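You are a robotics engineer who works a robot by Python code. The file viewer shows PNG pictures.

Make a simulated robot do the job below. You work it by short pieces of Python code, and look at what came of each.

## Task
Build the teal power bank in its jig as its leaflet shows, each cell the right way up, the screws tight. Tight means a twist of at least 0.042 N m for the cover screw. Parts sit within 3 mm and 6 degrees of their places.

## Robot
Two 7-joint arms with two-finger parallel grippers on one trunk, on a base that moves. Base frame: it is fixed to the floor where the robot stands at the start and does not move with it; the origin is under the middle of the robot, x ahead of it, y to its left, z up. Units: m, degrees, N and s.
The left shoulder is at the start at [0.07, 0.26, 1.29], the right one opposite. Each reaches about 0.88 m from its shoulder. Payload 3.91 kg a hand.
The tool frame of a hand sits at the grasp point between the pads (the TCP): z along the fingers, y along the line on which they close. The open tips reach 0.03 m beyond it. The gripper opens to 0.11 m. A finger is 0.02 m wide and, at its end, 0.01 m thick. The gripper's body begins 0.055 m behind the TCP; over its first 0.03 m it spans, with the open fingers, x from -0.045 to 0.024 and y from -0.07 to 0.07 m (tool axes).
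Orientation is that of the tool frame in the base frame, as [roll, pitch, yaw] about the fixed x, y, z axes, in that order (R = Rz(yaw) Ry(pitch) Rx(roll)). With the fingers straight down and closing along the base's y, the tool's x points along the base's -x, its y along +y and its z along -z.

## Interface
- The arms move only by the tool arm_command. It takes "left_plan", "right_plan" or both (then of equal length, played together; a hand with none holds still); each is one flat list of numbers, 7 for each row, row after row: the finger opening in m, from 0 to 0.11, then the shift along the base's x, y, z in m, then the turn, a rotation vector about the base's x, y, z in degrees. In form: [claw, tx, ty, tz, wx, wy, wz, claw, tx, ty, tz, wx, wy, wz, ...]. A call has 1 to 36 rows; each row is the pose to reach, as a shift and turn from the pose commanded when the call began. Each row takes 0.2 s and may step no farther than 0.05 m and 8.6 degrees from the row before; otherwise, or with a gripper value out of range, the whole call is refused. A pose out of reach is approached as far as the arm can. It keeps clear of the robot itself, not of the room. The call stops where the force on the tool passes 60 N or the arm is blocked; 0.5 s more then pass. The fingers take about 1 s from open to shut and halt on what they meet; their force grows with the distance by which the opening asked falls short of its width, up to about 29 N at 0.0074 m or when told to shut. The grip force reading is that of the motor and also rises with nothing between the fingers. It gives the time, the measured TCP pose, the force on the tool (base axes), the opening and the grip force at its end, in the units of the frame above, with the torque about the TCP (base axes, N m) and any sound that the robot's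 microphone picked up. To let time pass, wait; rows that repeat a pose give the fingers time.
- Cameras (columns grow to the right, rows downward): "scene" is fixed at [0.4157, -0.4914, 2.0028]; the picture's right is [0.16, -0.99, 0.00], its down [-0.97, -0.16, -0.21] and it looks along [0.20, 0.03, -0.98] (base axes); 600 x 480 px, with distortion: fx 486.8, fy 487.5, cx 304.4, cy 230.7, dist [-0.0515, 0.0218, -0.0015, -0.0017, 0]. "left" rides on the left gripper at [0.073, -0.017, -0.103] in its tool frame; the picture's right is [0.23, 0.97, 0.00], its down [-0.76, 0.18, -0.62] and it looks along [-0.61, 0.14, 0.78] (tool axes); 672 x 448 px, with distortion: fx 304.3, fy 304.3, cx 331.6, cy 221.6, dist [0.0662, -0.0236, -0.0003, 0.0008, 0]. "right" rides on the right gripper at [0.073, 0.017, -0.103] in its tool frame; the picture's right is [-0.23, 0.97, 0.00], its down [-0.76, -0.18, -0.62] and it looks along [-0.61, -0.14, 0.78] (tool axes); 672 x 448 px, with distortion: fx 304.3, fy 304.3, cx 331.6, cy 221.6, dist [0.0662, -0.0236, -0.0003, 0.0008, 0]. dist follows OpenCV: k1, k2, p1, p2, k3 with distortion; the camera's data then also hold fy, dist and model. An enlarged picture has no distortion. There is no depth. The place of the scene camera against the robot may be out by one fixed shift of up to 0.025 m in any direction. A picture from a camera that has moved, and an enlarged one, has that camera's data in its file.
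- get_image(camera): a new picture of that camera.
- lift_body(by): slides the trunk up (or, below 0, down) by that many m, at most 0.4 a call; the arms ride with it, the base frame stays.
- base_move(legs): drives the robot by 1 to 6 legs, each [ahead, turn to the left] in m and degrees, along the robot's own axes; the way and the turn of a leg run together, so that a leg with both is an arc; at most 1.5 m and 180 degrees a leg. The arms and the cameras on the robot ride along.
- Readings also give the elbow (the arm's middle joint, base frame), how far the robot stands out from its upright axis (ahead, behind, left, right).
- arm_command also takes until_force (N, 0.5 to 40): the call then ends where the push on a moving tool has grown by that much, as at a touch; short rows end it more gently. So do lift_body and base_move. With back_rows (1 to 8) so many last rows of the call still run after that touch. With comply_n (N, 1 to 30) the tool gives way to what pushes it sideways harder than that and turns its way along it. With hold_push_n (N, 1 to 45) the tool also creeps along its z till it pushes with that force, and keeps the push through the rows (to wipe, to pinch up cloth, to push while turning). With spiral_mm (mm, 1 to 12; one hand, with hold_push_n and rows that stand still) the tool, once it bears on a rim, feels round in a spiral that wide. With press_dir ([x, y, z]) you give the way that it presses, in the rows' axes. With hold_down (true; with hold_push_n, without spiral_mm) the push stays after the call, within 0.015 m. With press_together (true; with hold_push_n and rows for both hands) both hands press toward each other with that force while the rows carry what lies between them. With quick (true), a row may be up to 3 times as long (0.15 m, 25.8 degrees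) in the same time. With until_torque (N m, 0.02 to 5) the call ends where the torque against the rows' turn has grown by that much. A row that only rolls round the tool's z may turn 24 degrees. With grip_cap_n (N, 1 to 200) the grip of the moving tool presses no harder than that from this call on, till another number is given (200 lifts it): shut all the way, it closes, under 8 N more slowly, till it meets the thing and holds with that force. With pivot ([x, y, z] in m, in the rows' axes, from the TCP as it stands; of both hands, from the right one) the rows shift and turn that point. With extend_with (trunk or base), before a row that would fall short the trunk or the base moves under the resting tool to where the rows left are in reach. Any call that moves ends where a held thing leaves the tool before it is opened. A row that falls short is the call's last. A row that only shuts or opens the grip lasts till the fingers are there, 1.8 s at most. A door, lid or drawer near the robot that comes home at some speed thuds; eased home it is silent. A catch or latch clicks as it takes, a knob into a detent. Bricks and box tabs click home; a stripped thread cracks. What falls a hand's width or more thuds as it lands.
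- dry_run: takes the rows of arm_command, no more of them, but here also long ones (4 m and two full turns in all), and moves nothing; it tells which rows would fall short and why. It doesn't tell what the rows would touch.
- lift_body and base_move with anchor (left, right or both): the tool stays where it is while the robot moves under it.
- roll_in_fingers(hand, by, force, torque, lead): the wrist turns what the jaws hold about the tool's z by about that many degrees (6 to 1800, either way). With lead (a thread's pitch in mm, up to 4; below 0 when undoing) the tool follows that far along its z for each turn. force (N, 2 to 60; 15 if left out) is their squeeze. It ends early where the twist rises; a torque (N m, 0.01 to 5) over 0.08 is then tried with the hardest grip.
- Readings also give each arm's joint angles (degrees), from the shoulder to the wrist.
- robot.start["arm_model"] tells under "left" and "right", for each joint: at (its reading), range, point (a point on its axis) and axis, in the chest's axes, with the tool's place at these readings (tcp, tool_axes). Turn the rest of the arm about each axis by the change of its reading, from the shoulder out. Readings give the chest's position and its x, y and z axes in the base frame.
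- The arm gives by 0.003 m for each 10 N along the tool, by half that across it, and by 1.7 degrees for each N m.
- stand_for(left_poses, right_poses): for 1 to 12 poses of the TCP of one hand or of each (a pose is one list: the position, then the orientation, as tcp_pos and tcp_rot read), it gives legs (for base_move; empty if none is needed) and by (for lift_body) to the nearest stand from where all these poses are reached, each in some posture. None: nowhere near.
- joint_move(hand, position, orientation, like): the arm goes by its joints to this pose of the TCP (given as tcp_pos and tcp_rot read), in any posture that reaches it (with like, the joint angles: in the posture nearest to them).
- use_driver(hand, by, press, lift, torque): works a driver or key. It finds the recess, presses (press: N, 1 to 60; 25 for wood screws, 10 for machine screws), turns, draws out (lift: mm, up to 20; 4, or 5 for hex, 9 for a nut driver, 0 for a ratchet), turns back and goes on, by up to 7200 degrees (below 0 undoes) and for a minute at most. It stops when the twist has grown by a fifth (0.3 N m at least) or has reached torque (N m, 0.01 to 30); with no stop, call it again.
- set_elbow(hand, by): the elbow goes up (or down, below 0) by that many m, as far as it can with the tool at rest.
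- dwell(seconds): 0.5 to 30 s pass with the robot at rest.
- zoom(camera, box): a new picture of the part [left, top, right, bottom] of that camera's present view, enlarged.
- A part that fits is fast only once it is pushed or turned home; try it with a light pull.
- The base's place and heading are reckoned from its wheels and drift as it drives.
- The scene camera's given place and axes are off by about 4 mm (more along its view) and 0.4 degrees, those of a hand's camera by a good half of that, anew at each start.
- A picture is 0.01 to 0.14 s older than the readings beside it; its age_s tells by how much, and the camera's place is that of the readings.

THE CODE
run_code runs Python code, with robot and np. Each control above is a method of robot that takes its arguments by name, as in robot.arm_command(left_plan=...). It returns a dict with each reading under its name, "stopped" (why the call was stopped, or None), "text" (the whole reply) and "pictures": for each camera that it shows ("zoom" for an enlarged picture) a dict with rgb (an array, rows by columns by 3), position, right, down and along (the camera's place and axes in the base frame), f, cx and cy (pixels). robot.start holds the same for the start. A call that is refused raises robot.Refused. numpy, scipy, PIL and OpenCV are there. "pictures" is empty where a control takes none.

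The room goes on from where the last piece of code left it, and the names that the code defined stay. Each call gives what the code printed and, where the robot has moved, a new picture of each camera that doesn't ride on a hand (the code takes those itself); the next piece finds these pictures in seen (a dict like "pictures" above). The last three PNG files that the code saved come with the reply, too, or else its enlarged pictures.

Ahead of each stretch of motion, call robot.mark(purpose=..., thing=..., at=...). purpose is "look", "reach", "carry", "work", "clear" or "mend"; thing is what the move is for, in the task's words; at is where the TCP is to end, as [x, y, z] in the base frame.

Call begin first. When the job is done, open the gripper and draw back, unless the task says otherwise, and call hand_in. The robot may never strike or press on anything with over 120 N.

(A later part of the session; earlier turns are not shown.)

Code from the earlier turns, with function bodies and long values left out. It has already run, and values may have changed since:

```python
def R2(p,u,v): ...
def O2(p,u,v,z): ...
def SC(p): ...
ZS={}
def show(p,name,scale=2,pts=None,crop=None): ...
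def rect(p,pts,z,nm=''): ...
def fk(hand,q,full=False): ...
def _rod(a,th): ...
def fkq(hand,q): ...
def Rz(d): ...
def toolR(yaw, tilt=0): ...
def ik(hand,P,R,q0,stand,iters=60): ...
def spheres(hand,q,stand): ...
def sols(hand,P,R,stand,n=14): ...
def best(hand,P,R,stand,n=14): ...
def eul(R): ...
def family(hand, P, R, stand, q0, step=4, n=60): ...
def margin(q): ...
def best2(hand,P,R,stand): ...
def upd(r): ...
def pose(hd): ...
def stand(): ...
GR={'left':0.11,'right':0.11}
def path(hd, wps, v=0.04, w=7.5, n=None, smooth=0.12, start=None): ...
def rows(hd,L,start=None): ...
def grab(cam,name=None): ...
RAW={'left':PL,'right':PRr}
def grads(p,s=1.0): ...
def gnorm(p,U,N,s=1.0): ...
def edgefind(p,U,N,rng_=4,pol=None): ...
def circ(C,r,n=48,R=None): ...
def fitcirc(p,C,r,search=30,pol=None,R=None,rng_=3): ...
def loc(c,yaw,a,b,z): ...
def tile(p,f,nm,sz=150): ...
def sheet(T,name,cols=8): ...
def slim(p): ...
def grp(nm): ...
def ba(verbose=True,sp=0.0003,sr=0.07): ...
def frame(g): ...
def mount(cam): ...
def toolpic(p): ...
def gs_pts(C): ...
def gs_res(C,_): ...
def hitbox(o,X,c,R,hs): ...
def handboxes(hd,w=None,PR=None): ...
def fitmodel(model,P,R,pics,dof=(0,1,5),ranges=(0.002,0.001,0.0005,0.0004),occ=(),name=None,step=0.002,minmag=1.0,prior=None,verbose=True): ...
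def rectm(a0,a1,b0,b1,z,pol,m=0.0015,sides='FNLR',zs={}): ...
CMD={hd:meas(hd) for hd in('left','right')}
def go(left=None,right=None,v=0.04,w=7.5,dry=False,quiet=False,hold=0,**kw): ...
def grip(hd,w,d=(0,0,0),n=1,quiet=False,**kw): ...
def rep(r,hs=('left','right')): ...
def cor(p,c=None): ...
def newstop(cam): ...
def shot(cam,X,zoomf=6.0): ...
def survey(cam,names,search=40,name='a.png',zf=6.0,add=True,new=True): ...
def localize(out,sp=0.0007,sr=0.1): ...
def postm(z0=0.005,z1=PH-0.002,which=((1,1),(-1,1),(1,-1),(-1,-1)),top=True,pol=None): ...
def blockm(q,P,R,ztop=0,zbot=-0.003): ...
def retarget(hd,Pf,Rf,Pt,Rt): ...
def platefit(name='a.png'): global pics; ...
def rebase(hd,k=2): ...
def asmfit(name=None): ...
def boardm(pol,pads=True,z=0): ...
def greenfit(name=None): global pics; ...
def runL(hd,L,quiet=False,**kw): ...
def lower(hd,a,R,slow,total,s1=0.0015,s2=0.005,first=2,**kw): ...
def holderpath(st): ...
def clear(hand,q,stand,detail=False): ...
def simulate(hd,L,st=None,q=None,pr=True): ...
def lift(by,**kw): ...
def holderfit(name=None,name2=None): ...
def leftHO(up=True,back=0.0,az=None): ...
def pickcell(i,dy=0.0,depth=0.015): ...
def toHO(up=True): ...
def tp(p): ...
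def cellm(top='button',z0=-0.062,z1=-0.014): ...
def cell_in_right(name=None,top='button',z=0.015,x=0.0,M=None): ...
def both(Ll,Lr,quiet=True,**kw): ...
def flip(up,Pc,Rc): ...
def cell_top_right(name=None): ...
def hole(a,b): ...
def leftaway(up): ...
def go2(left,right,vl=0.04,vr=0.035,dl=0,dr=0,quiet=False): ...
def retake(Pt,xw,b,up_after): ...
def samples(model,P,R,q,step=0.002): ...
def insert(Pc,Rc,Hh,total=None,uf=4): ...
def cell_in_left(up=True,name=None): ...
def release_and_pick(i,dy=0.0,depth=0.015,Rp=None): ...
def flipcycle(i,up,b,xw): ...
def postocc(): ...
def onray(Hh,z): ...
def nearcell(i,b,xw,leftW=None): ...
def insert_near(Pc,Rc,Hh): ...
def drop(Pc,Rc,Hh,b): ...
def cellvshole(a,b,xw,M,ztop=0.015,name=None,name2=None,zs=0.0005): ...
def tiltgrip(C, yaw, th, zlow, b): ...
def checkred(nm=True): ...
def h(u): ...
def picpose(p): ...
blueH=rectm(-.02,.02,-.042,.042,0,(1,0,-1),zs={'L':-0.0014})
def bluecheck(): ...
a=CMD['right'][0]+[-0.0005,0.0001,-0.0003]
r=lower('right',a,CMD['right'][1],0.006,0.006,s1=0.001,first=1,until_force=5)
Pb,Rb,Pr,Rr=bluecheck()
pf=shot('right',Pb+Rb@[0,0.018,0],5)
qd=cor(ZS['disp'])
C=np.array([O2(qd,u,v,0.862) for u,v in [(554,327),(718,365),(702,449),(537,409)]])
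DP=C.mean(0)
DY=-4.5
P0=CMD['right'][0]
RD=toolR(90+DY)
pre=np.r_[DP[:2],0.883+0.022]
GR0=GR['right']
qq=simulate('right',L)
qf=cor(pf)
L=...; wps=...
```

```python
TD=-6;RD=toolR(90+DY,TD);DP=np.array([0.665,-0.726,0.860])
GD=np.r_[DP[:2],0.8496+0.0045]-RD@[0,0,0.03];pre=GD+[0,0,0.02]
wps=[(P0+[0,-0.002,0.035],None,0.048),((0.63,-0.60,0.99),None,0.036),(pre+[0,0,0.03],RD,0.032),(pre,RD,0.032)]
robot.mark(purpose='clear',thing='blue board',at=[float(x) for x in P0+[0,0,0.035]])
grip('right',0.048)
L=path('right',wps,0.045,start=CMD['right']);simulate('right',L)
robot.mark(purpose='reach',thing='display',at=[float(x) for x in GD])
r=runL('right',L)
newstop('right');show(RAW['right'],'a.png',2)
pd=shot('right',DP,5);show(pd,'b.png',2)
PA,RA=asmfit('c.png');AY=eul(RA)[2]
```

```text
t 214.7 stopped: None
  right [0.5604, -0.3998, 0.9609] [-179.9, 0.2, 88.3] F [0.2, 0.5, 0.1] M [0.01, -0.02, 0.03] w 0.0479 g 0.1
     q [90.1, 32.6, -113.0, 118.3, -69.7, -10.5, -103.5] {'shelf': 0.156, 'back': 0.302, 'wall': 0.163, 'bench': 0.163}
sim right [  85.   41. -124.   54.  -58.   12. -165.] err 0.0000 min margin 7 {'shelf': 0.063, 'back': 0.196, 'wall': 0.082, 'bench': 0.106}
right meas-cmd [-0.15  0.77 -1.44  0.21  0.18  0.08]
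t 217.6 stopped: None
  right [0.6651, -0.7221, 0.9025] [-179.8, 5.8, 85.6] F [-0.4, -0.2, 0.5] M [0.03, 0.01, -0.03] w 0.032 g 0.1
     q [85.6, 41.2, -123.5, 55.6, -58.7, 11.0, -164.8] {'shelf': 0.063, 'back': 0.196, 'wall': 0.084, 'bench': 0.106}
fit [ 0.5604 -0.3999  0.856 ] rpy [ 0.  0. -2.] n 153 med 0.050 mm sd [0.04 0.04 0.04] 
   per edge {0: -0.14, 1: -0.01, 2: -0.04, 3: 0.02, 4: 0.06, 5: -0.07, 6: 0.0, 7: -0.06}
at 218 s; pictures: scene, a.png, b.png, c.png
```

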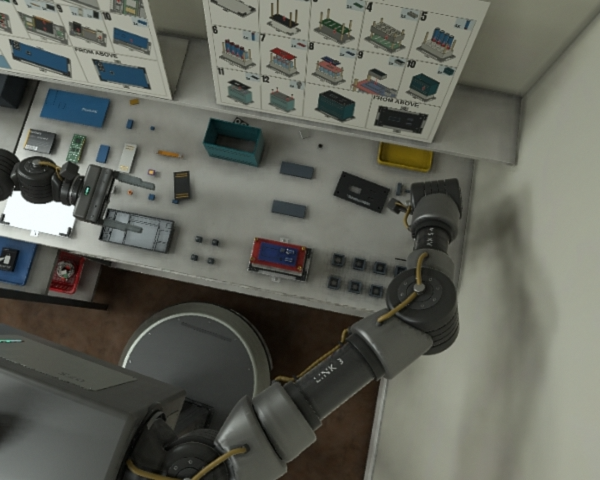

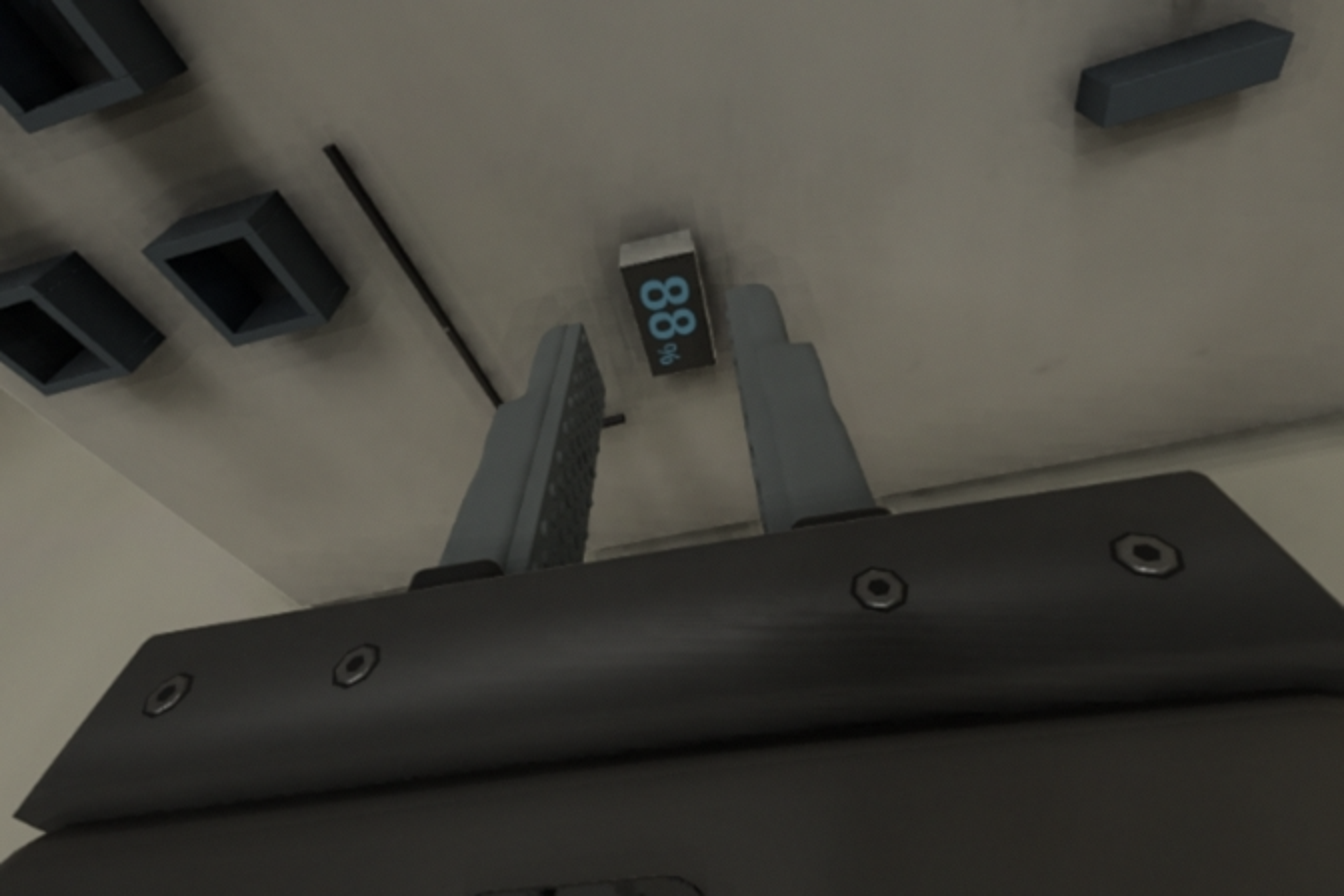

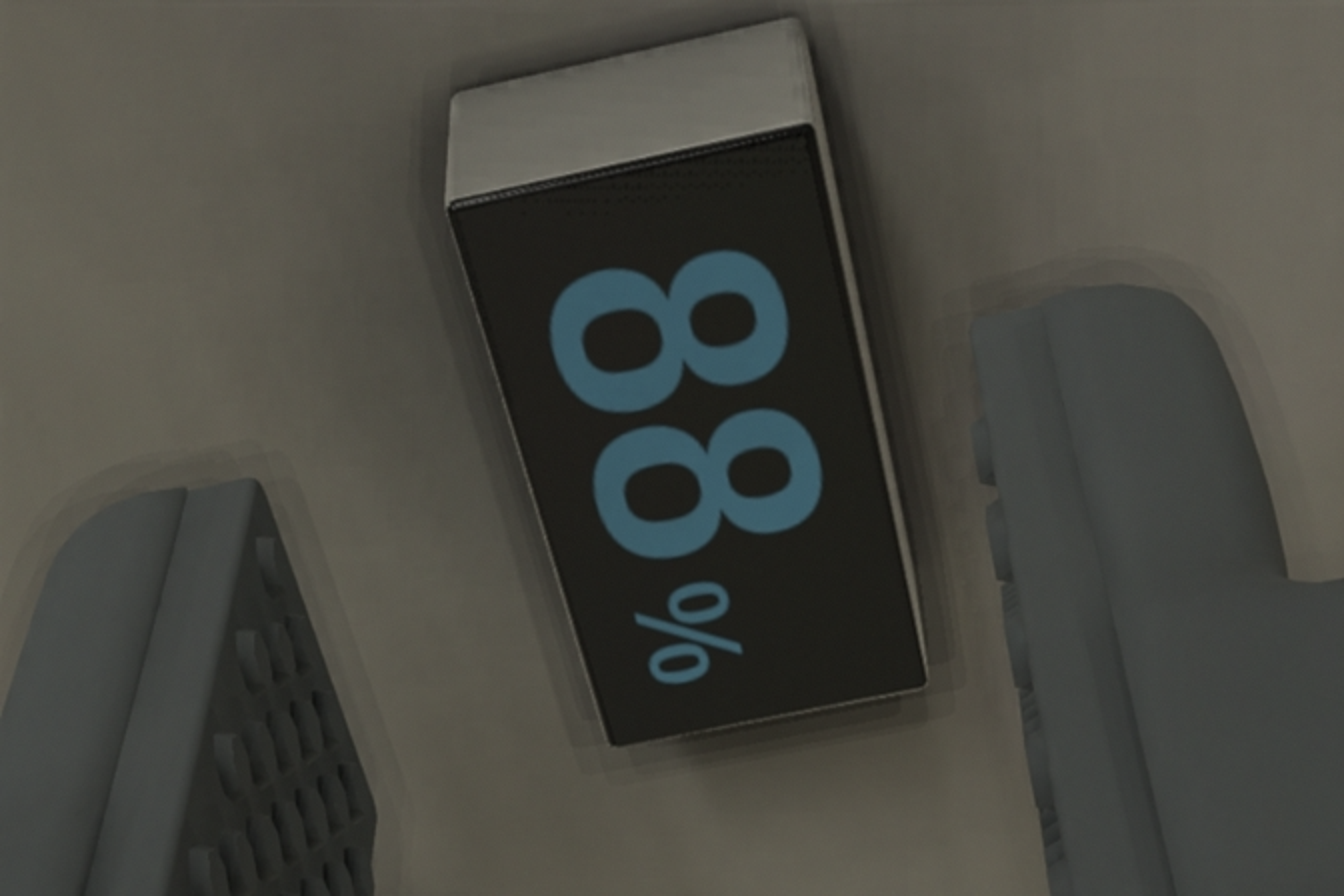

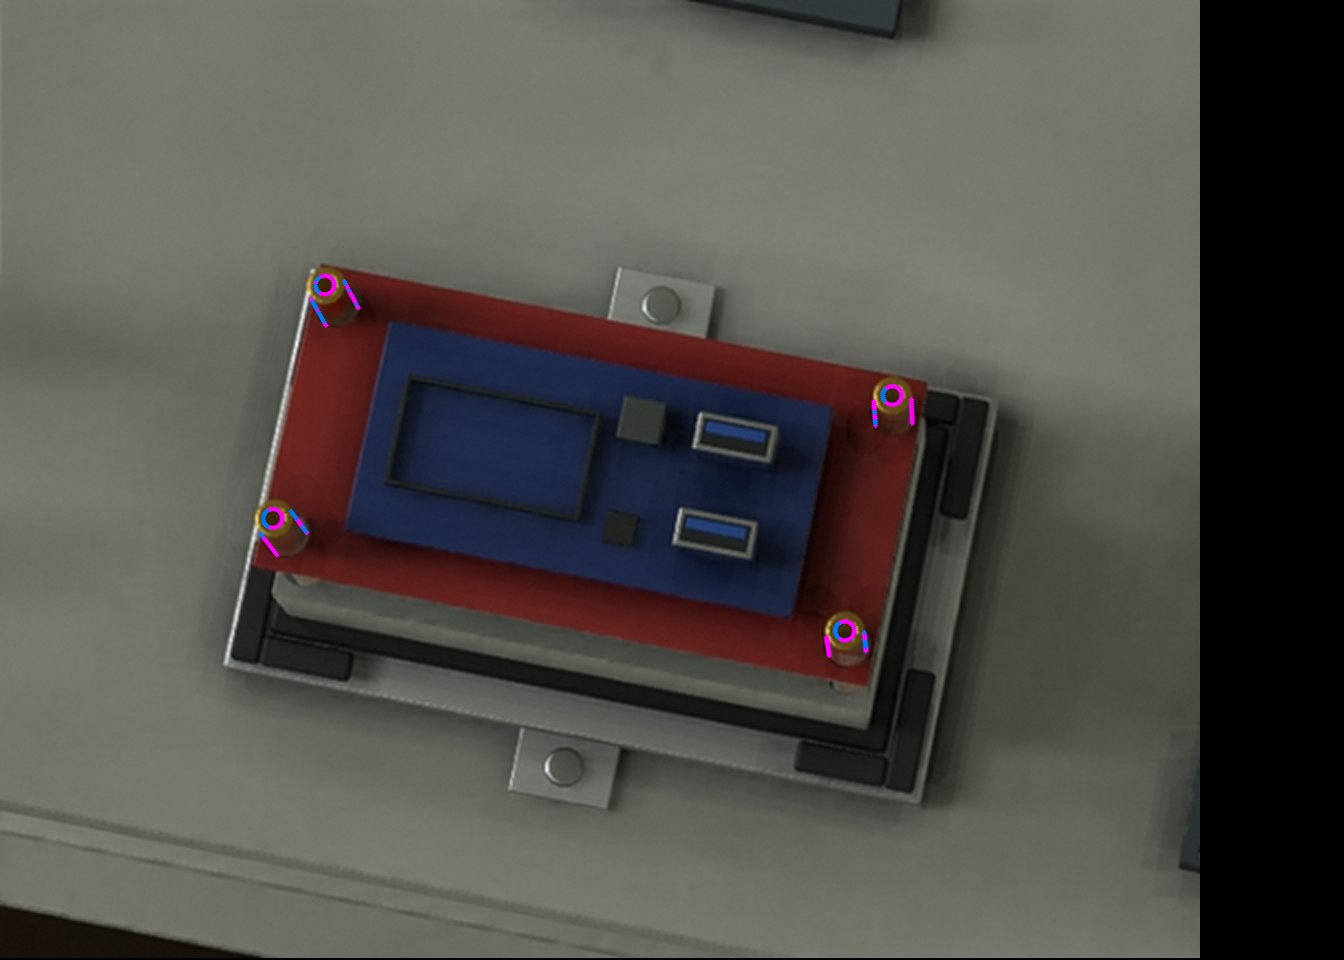

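```python
qd=cor(pd)
B0=np.array([O2(qd,u,v,0.8496) for u,v in[(452,93),(798,16)]]);print(B0,np.linalg.norm(B0[0]-B0[1]))
for zt in (0.8596,0.8606,0.8616,0.8626):
    C=np.array([O2(qd,u,v,zt) for u,v in[(445,205),(816,123),(929,688),(610,747)]])
    print(zt,((C[:2]-B0)[:,:2]*1e3).round(2).tolist(),[round(np.linalg.norm(C[i]-C[(i+1)%4])*1e3,2) for i in range(4)],C.mean(0),np.degrees(np.arctan2(*(C[1]+C[2]-C[0]-C[3])[1::-1])).round(2))
pA=shot('scene',np.r_[PA[:2],0.93],6)
blueS=rectm(-.02,.02,-.042,.042,0,(1,0,-1),zs={'N':-0.0014,'R':-0.0007})
BLP,BLR=fitmodel(blueS,np.r_[PA[:2],0.9344],RA,[pA],ranges=(0.0012,0.0006))
print(picpose(pd)[0],CMD['right'][0])
```

```text
[[ 0.659  -0.7093  0.8496]
 [ 0.6765 -0.7109  0.8496]] 0.017568136401731924
0.8596 [[-0.29, -0.63], [0.16, -0.6]] [np.float64(18.01), np.float64(33.83), np.float64(17.83), np.float64(33.65)] [ 0.6662 -0.7275  0.8596] -5.18
0.8606 [[-0.07, -0.14], [0.24, -0.1]] [np.float64(17.87), np.float64(33.58), np.float64(17.69), np.float64(33.4)] [ 0.6664 -0.7269  0.8606] -5.18
0.8616 [[0.15, 0.36], [0.32, 0.41]] [np.float64(17.74), np.float64(33.32), np.float64(17.56), np.float64(33.14)] [ 0.6666 -0.7263  0.8616] -5.18
0.8626 [[0.37, 0.86], [0.41, 0.92]] [np.float64(17.6), np.float64(33.07), np.float64(17.43), np.float64(32.89)] [ 0.6667 -0.7256  0.8626] -5.18
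fit [ 0.5606 -0.4001  0.9344] rpy [ 0.    0.   -1.99] n 116 med 0.035 mm sd [0.04 0.05 0.09] 
   per edge {0: -0.04, 1: -0.05, 2: 0.0, 3: 0.0}
[ 0.6648 -0.7225  0.9018] [ 0.6652 -0.7229  0.9039]
at 218 s; pictures: 525_zoom.png
```

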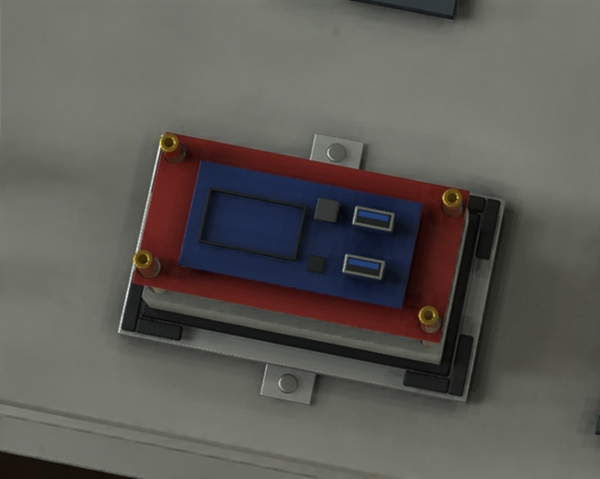

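```python
RD=toolR(90-5.2,TD);tgt=CMD['right'][0]+[0.0013,-0.002,-0.0195]
robot.mark(purpose='reach',thing='display',at=[float(x) for x in tgt])
r=go(right=[(tgt,RD,0.028)],v=0.008)
r=grip('right',0.008)
newstop('right');pd=shot('right',[0.666,-0.727,0.858],5);show(pd,'b.png',2)
dispm=[('seg',(-0.008,0.017,-0.011+0.0002),(0.008,0.017,-0.011+0.0002),(0,1,0),(-1,-1,-1)),('seg',(-0.008,0.0169,-0.0003),(0.008,0.0169,-0.0003),(0,1,0),(1,1,1)),('seg',(-0.008,-0.0168,0),(0.008,-0.0168,0),(0,-1,0),(1,1,1)),
 ('seg',(-0.0088,-0.016,0),(-0.0088,0.016,0),(-1,0,0),(1,1,1)),('seg',(0.0088,-0.016,0),(0.0088,0.016,0),(1,0,0),(1,1,1))]
Pt,Rt=picpose(pd)
Pd,Rd=fitmodel(dispm,Pt+[-0.0003,-0.003,-0.0235],Rz(-5.2),[pd],dof=(0,1,2,5),occ=handboxes('right',PR=(Pt,Rt)),name='a.png',step=0.001,ranges=(0.0015,0.0007,0.0004,0.0003))
INH=(Rt.T@(Pd-Pt),Rt.T@Rd);print(INH[0],Pt)
```

```text
right meas-cmd [ 0.15  0.17 -2.34  0.12  0.19 -0.02]
t 218.9 stopped: None
  right [0.6667, -0.7247, 0.8821] [-179.8, 5.9, 84.8] F [0.4, -0.2, 0.6] M [0.02, 0.01, 0.01] w 0.028 g 0.1
     q [82.6, 39.2, -123.9, 50.7, -56.7, 12.7, -165.3] {'shelf': 0.065, 'back': 0.193, 'wall': 0.081, 'bench': 0.086}
t 219.5 stopped: None
  right [0.6668, -0.7247, 0.882] [-179.8, 5.9, 84.8] F [0.4, -0.3, 0.8] M [-0.02, 0.03, 0.02] w 0.0168 g 26.8
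     q [82.6, 39.2, -123.9, 50.6, -56.7, 12.8, -165.3] {'shelf': 0.065, 'back': 0.193, 'wall': 0.081, 'bench': 0.086}
fit [ 0.6653 -0.7282  0.8596] rpy [ 0.    0.   -5.75] n 49 med 0.065 mm sd [0.27 0.3  0.47 0.95] 
   per edge {0: 0.06, 1: -0.1, 2: -0.02, 3: 0.01, 4: 0.22}
[ 0.0006 -0.0006  0.0221] [ 0.6661 -0.7266  0.8816]
at 220 s; pictures: scene, b.png, a.png
```

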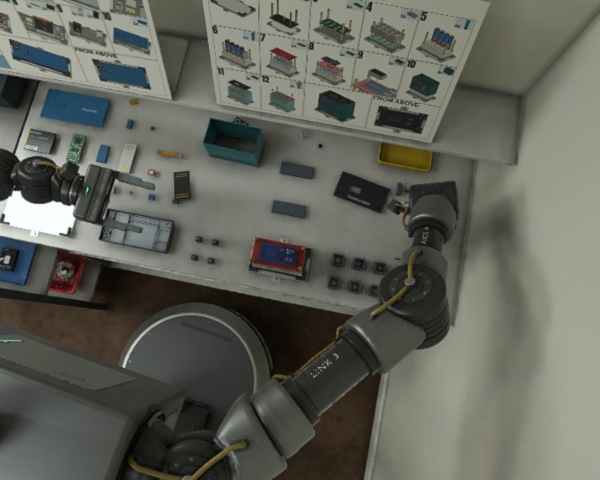

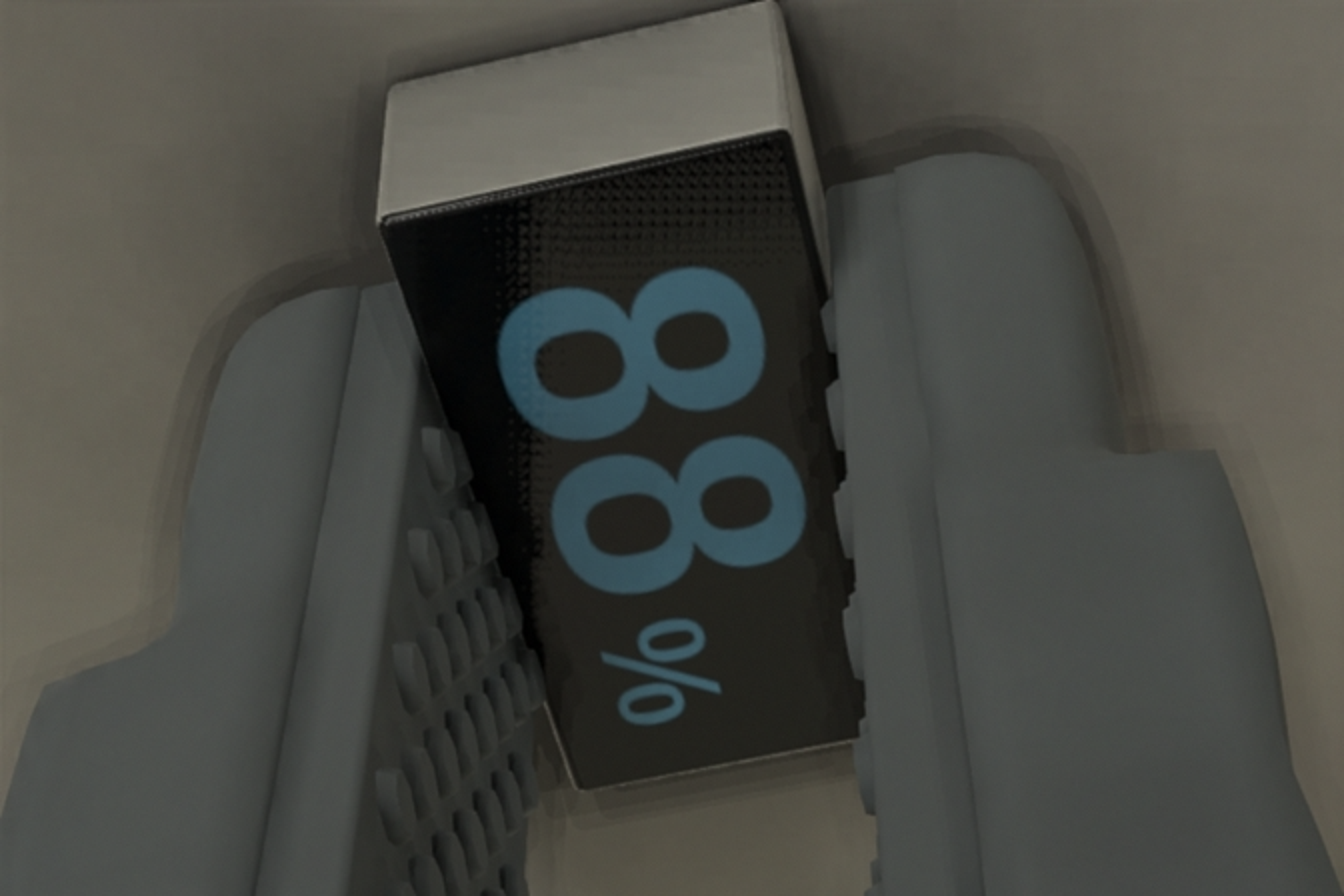

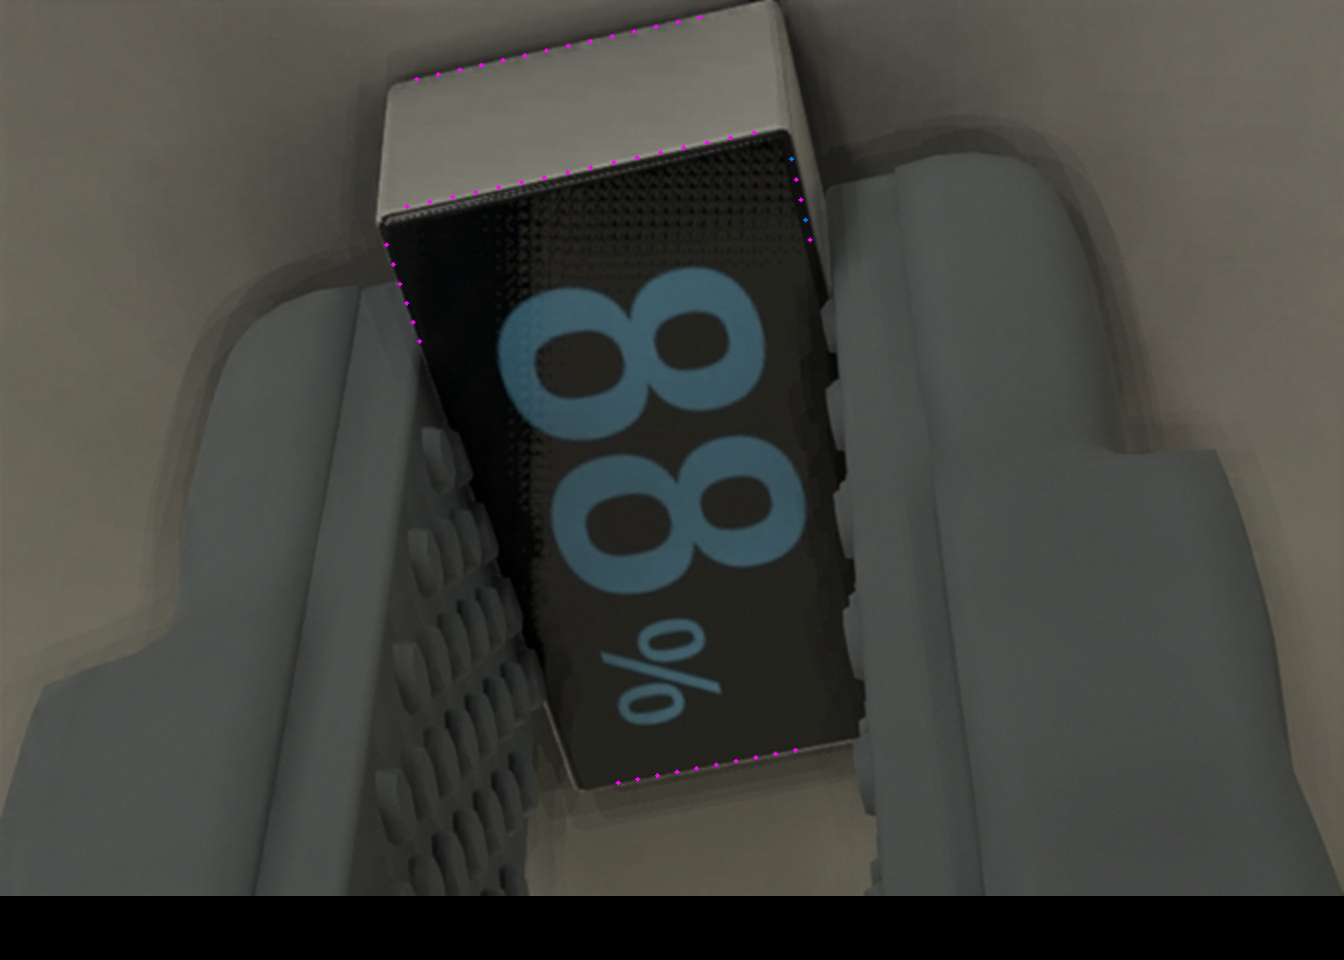

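```python
Rd=Rz(eul(Rt)[2]-90);INH=(INH[0],Rt.T@Rd)
DT=BLP+BLR@[0,0.018,0.011]
Hj=DT+[0,0,0.005]-(BLR@Rd.T@Rt)@INH[0]+[0.0004,0,0.001];Rj=BLR@Rd.T@CMD['right'][1]
print(Hj,np.round(eul(Rj),2))
P0=CMD['right'][0]
wps=[(P0+[0,0.004,0.04],None,None),((0.62,-0.56,1.005),None,None),(Hj+[0.003,-0.012,0.03],Rj,None),(Hj+[0,0,0.012],Rj,None),(Hj,Rj,None)]
L=path('right',wps,0.04,start=CMD['right']);simulate('right',L);print(len(L))
```

```text
[ 0.5624 -0.3805  0.9734] [180.     6.    88.02]
sim right [  91.   26. -111.  119.  -77.   -9.  -94.] err 0.0000 min margin 6 {'shelf': 0.063, 'back': 0.194, 'wall': 0.081, 'bench': 0.097}
13
at 220 s; pictures: none, as the robot has not moved
```

```python
robot.mark(purpose='carry',thing='display',at=[float(x) for x in Hj-[0,0,0.005]])
r=runL('right',L)
newstop('right');show(RAW['right'],'c.png',2)
def dispcheck():
    pics=[shot('right',BLP+BLR@[0,0.024,0.006],4),shot('right',BLP+BLR@[0,-0.025,0.0],4)]
    Pt,Rt=picpose(pics[0]);Pk,Rk=Pt+Rt@INH[0],Rt@INH[1];hb=handboxes('right',PR=(Pt,Rt))
    Pd,Rd=fitmodel(dispm,Pk,Rk,pics[:1],dof=(0,1),occ=hb,name='a.png',step=0.001,ranges=(0.0005,0.0003))
    usb=[(BLP+BLR@[a,-0.027,0.006],BLR,np.array([0.0045,0.0085,0.007])) for a in(0.009,-0.009)]+[(Pd-[0,0,0.0055],Rd,np.array([.0095,.0175,.006]))]
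    Pb,Rb=fitmodel(blueH,BLP,BLR,pics,dof=(0,1,2,5),occ=hb+usb,name='b.png')
    print('display - place mm',((Pd-(Pb+Rb@[0,0.018,0.011]))*1e3).round(2),'yaw',round(eul(Rd)[2]-eul(Rb)[2],2),'rp',np.round(eul(Rd)[:2],2))
    return Pd,Rd,Pb,Rb
Pd,Rd,Pb,Rb=dispcheck()
```

```text
right meas-cmd [ 2.84  0.19 -0.4  -0.   -0.1   0.09]
t 222.5 stopped: None
  right [0.5652, -0.3803, 0.973] [179.9, 6.0, 88.1] F [0.0, -0.1, 0.0] M [0.0, 0.02, 0.02] w 0.0168 g 26.4
     q [95.5, 23.9, -117.3, 119.1, -71.4, -7.9, -94.1] {'shelf': 0.157, 'back': 0.303, 'wall': 0.211, 'bench': 0.174}
fit [ 0.5645 -0.3825  0.9492] rpy [-0.02 -0.23 -1.79] n 53 med 0.052 mm sd [0.11 0.07] 
   per edge {0: 0.01, 1: -0.19, 2: -0.05, 3: 0.18, 4: 0.02}
fit [ 0.5606 -0.4007  0.9348] rpy [ 0.    0.   -1.92] n 35 med 0.015 mm sd [0.24 0.18 0.34 0.38] 
   per edge {0: -0.02, 1: -0.02, 2: 0.0, 3: 0.04}
display - place mm [3.26 0.21 3.44] yaw 0.13 rp [-0.02 -0.23]
at 223 s; pictures: scene, c.png, a.png, b.png
```

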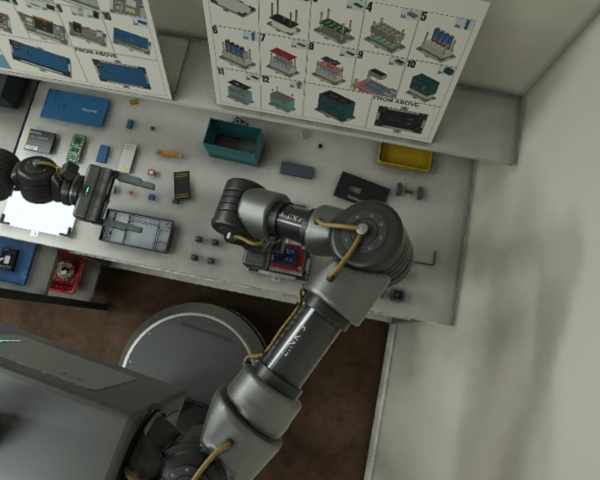

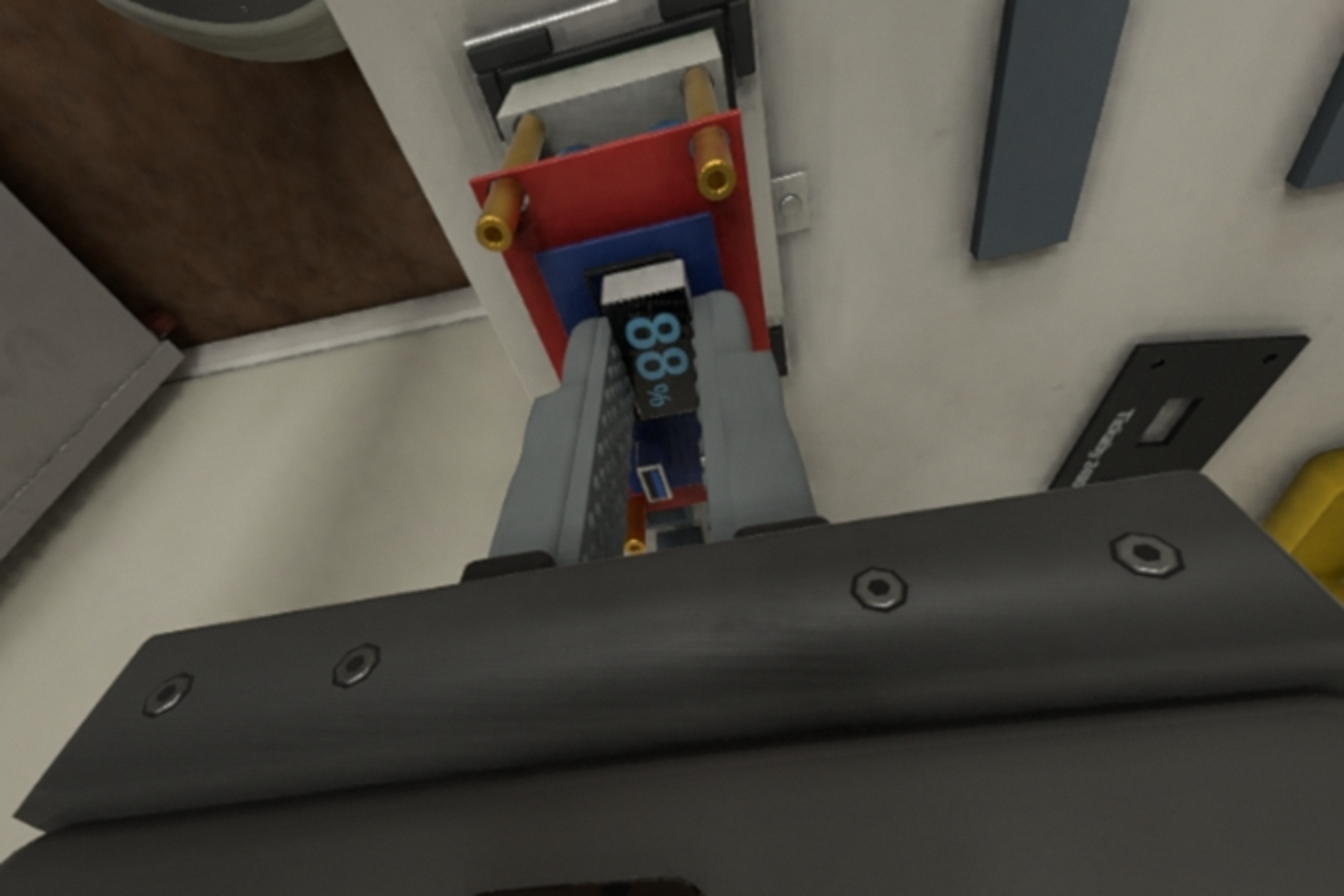

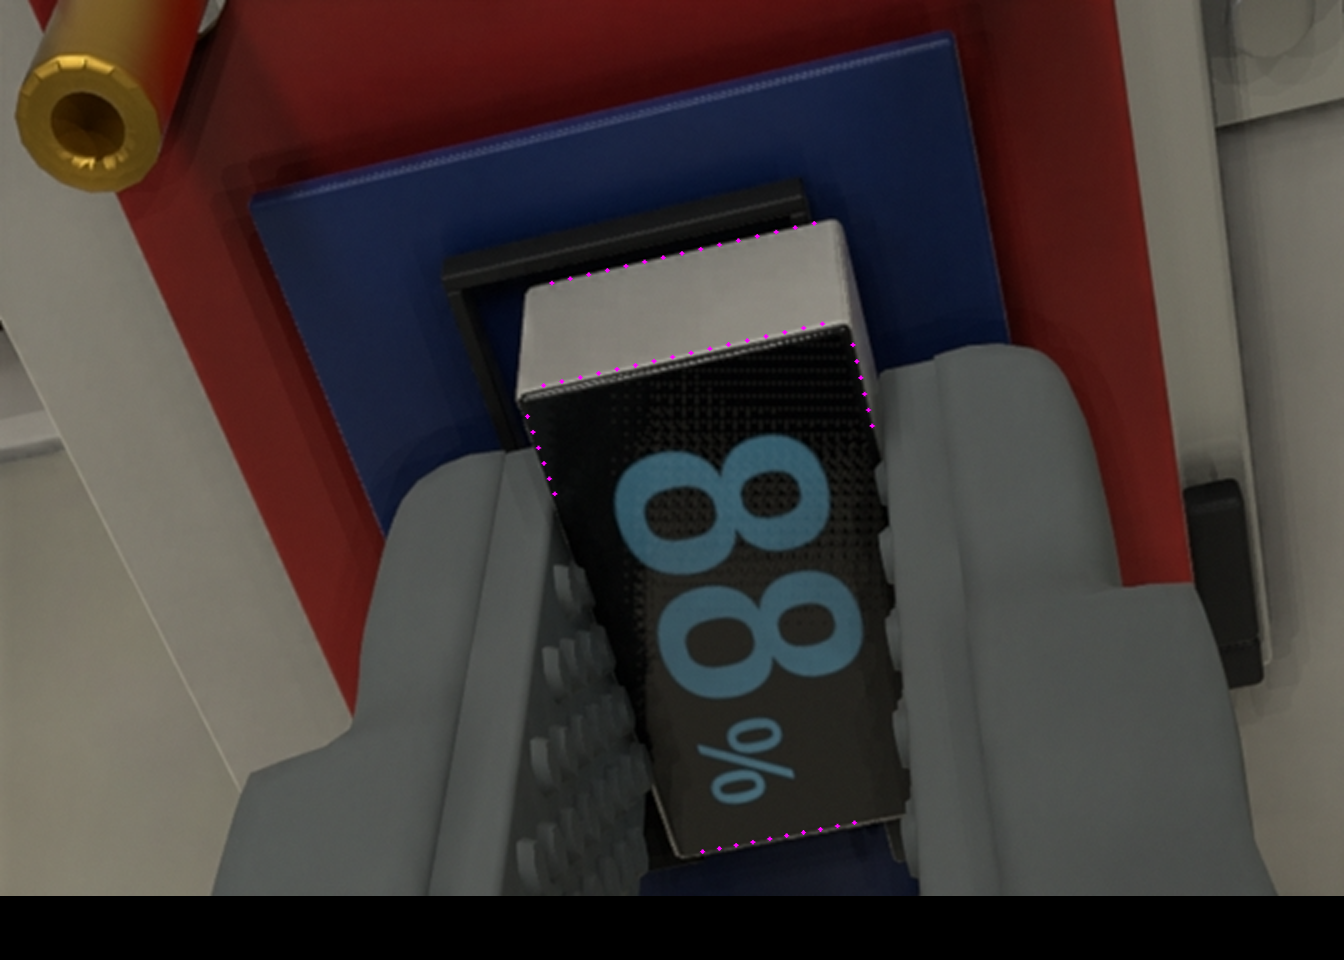

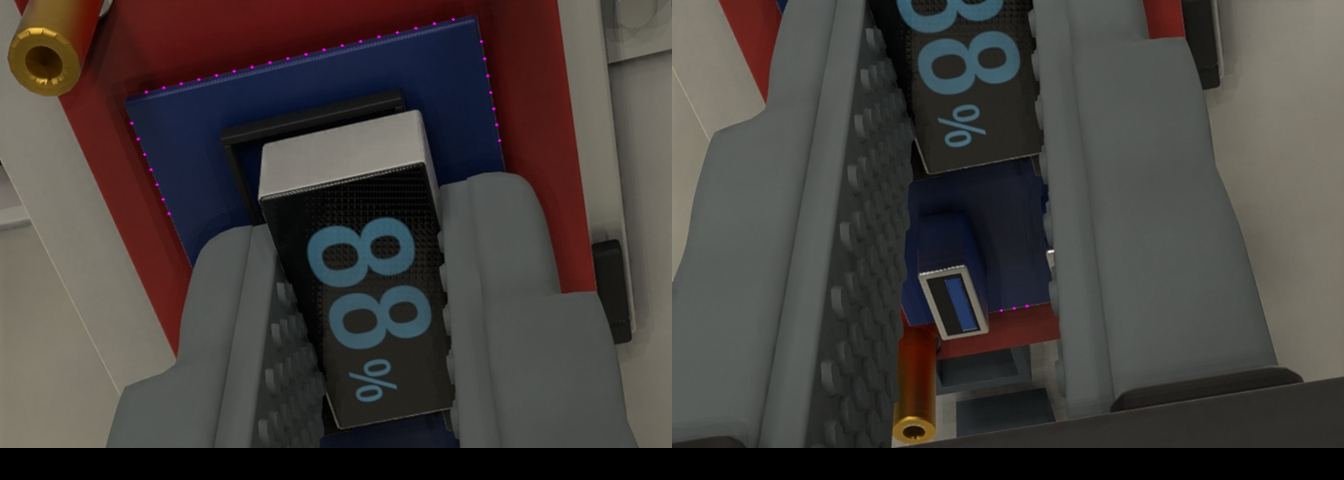

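```python
Pt,Rt=picpose(RAW['right']);INH=(Rt.T@(Pd-Pt),INH[1])
r=go(right=[(CMD['right'][0]+[-0.0026,-0.0001,0.0002],None,None)],v=0.003)
newstop('right');Pd,Rd,Pb,Rb=dispcheck()
```

```text
right meas-cmd [ 0.94  0.19 -0.7  -0.   -0.1   0.09]
t 223.2 stopped: None
  right [0.5607, -0.3804, 0.9729] [179.9, 6.0, 88.1] F [0.0, 0.3, -0.2] M [0.02, 0.01, 0.05] w 0.0168 g 26.1
     q [95.5, 24.1, -117.3, 119.9, -71.6, -8.1, -93.5] {'shelf': 0.16, 'back': 0.306, 'wall': 0.21, 'bench': 0.174}
fit [ 0.5616 -0.3826  0.9502] rpy [ 0.03 -0.13 -1.86] n 52 med 0.052 mm sd [0.13 0.07] 
   per edge {0: 0.01, 1: -0.19, 2: -0.05, 3: 0.15, 4: 0.05}
fit [ 0.5611 -0.4004  0.9349] rpy [ 0.    0.   -1.96] n 34 med 0.012 mm sd [0.23 0.19 0.38 0.37] 
   per edge {0: 0.01, 1: 0.02, 2: -0.0, 3: -0.03}
display - place mm [-0.18 -0.16  4.34] yaw 0.09 rp [ 0.03 -0.13]
at 223 s; pictures: scene, a.png, b.png
```

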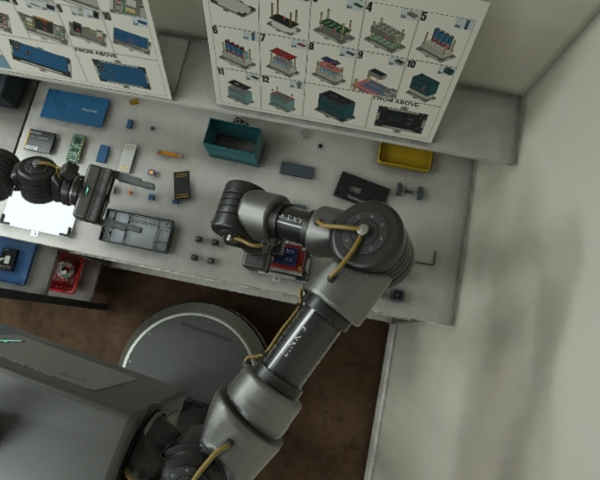

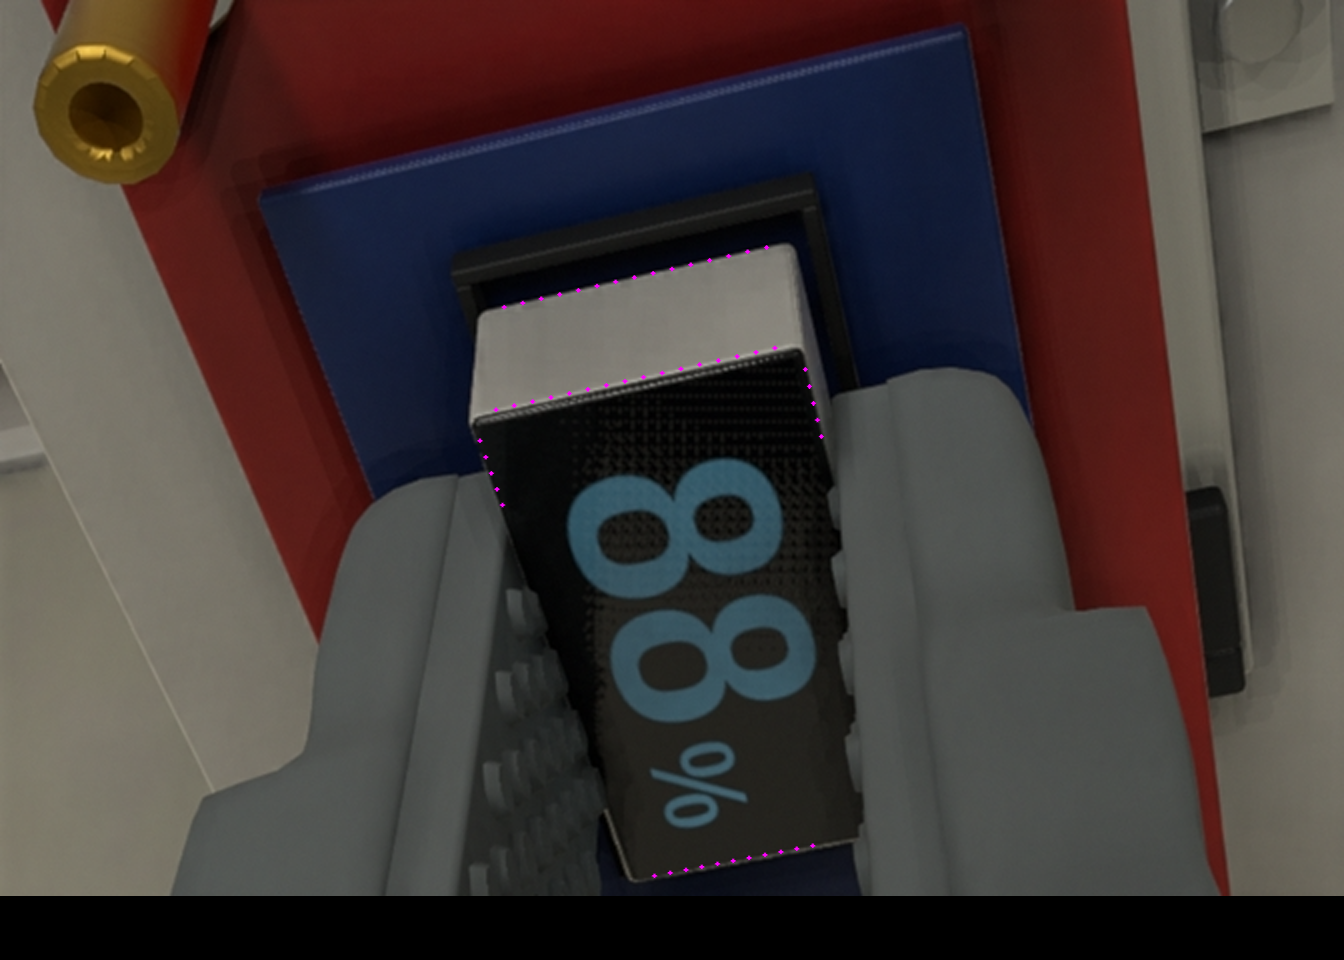

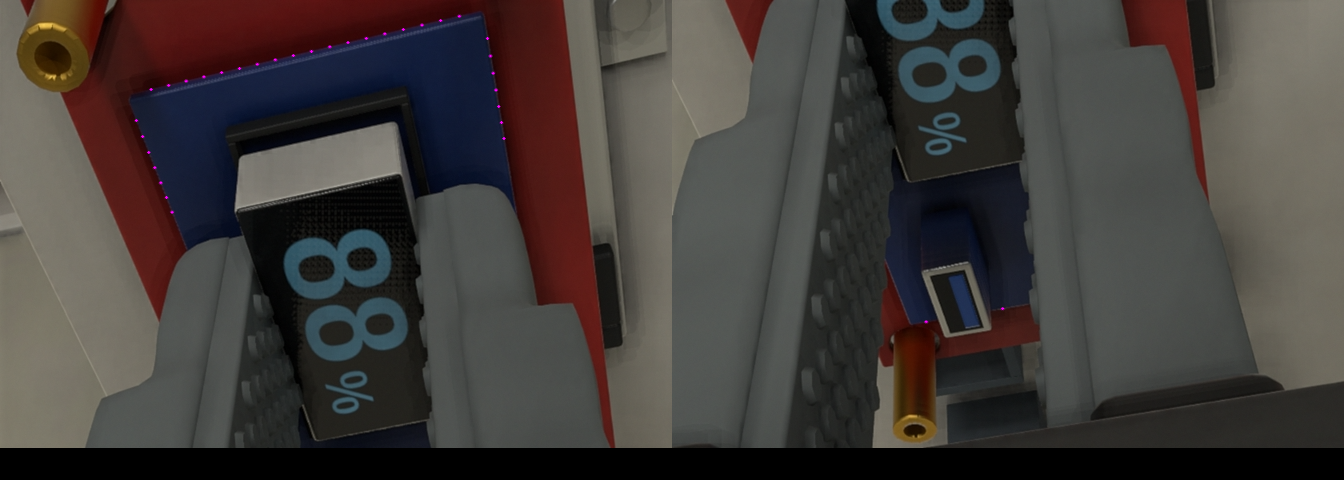

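```python
a=CMD['right'][0]+[0.0001,0.0001,-0.001]
robot.mark(purpose='work',thing='display',at=[float(x) for x in a-[0,0,0.0035]])
r=lower('right',a,CMD['right'][1],0.007,0.007,s1=0.001,first=1,until_force=5)
newstop('right');Pd,Rd,Pb,Rb=dispcheck()
```

```text
t 224.7 stopped: stopped in row 5 (right hand): the force on the tool changed by as much as was asked; the commanded pose now lies on the row's line, as far along as the tool got
  right [0.5607, -0.3804, 0.9675] [179.9, 6.0, 88.1] F [0.6, 0.7, 0.9] M [0.03, -0.05, -0.01] w 0.0168 g 26.5
     q [95.1, 24.0, -117.8, 119.7, -71.0, -8.7, -93.6] {'shelf': 0.159, 'back': 0.305, 'wall': 0.21, 'bench': 0.172}
fit [ 0.561  -0.3825  0.9472] rpy [-0.02 -0.21 -1.8 ] n 37 med 0.043 mm sd [0.12 0.09] 
   per edge {1: -0.02, 2: -0.18, 3: 0.16, 4: 0.04}
fit [ 0.5609 -0.4     0.9354] rpy [ 0.    0.   -1.75] n 34 med 0.013 mm sd [0.23 0.19 0.37 0.37] 
   per edge {0: -0.01, 1: -0.01, 2: 0.0, 3: 0.03}
display - place mm [-0.42 -0.55  0.81] yaw -0.06 rp [-0.02 -0.21]
at 225 s; pictures: scene, a.png, b.png
```

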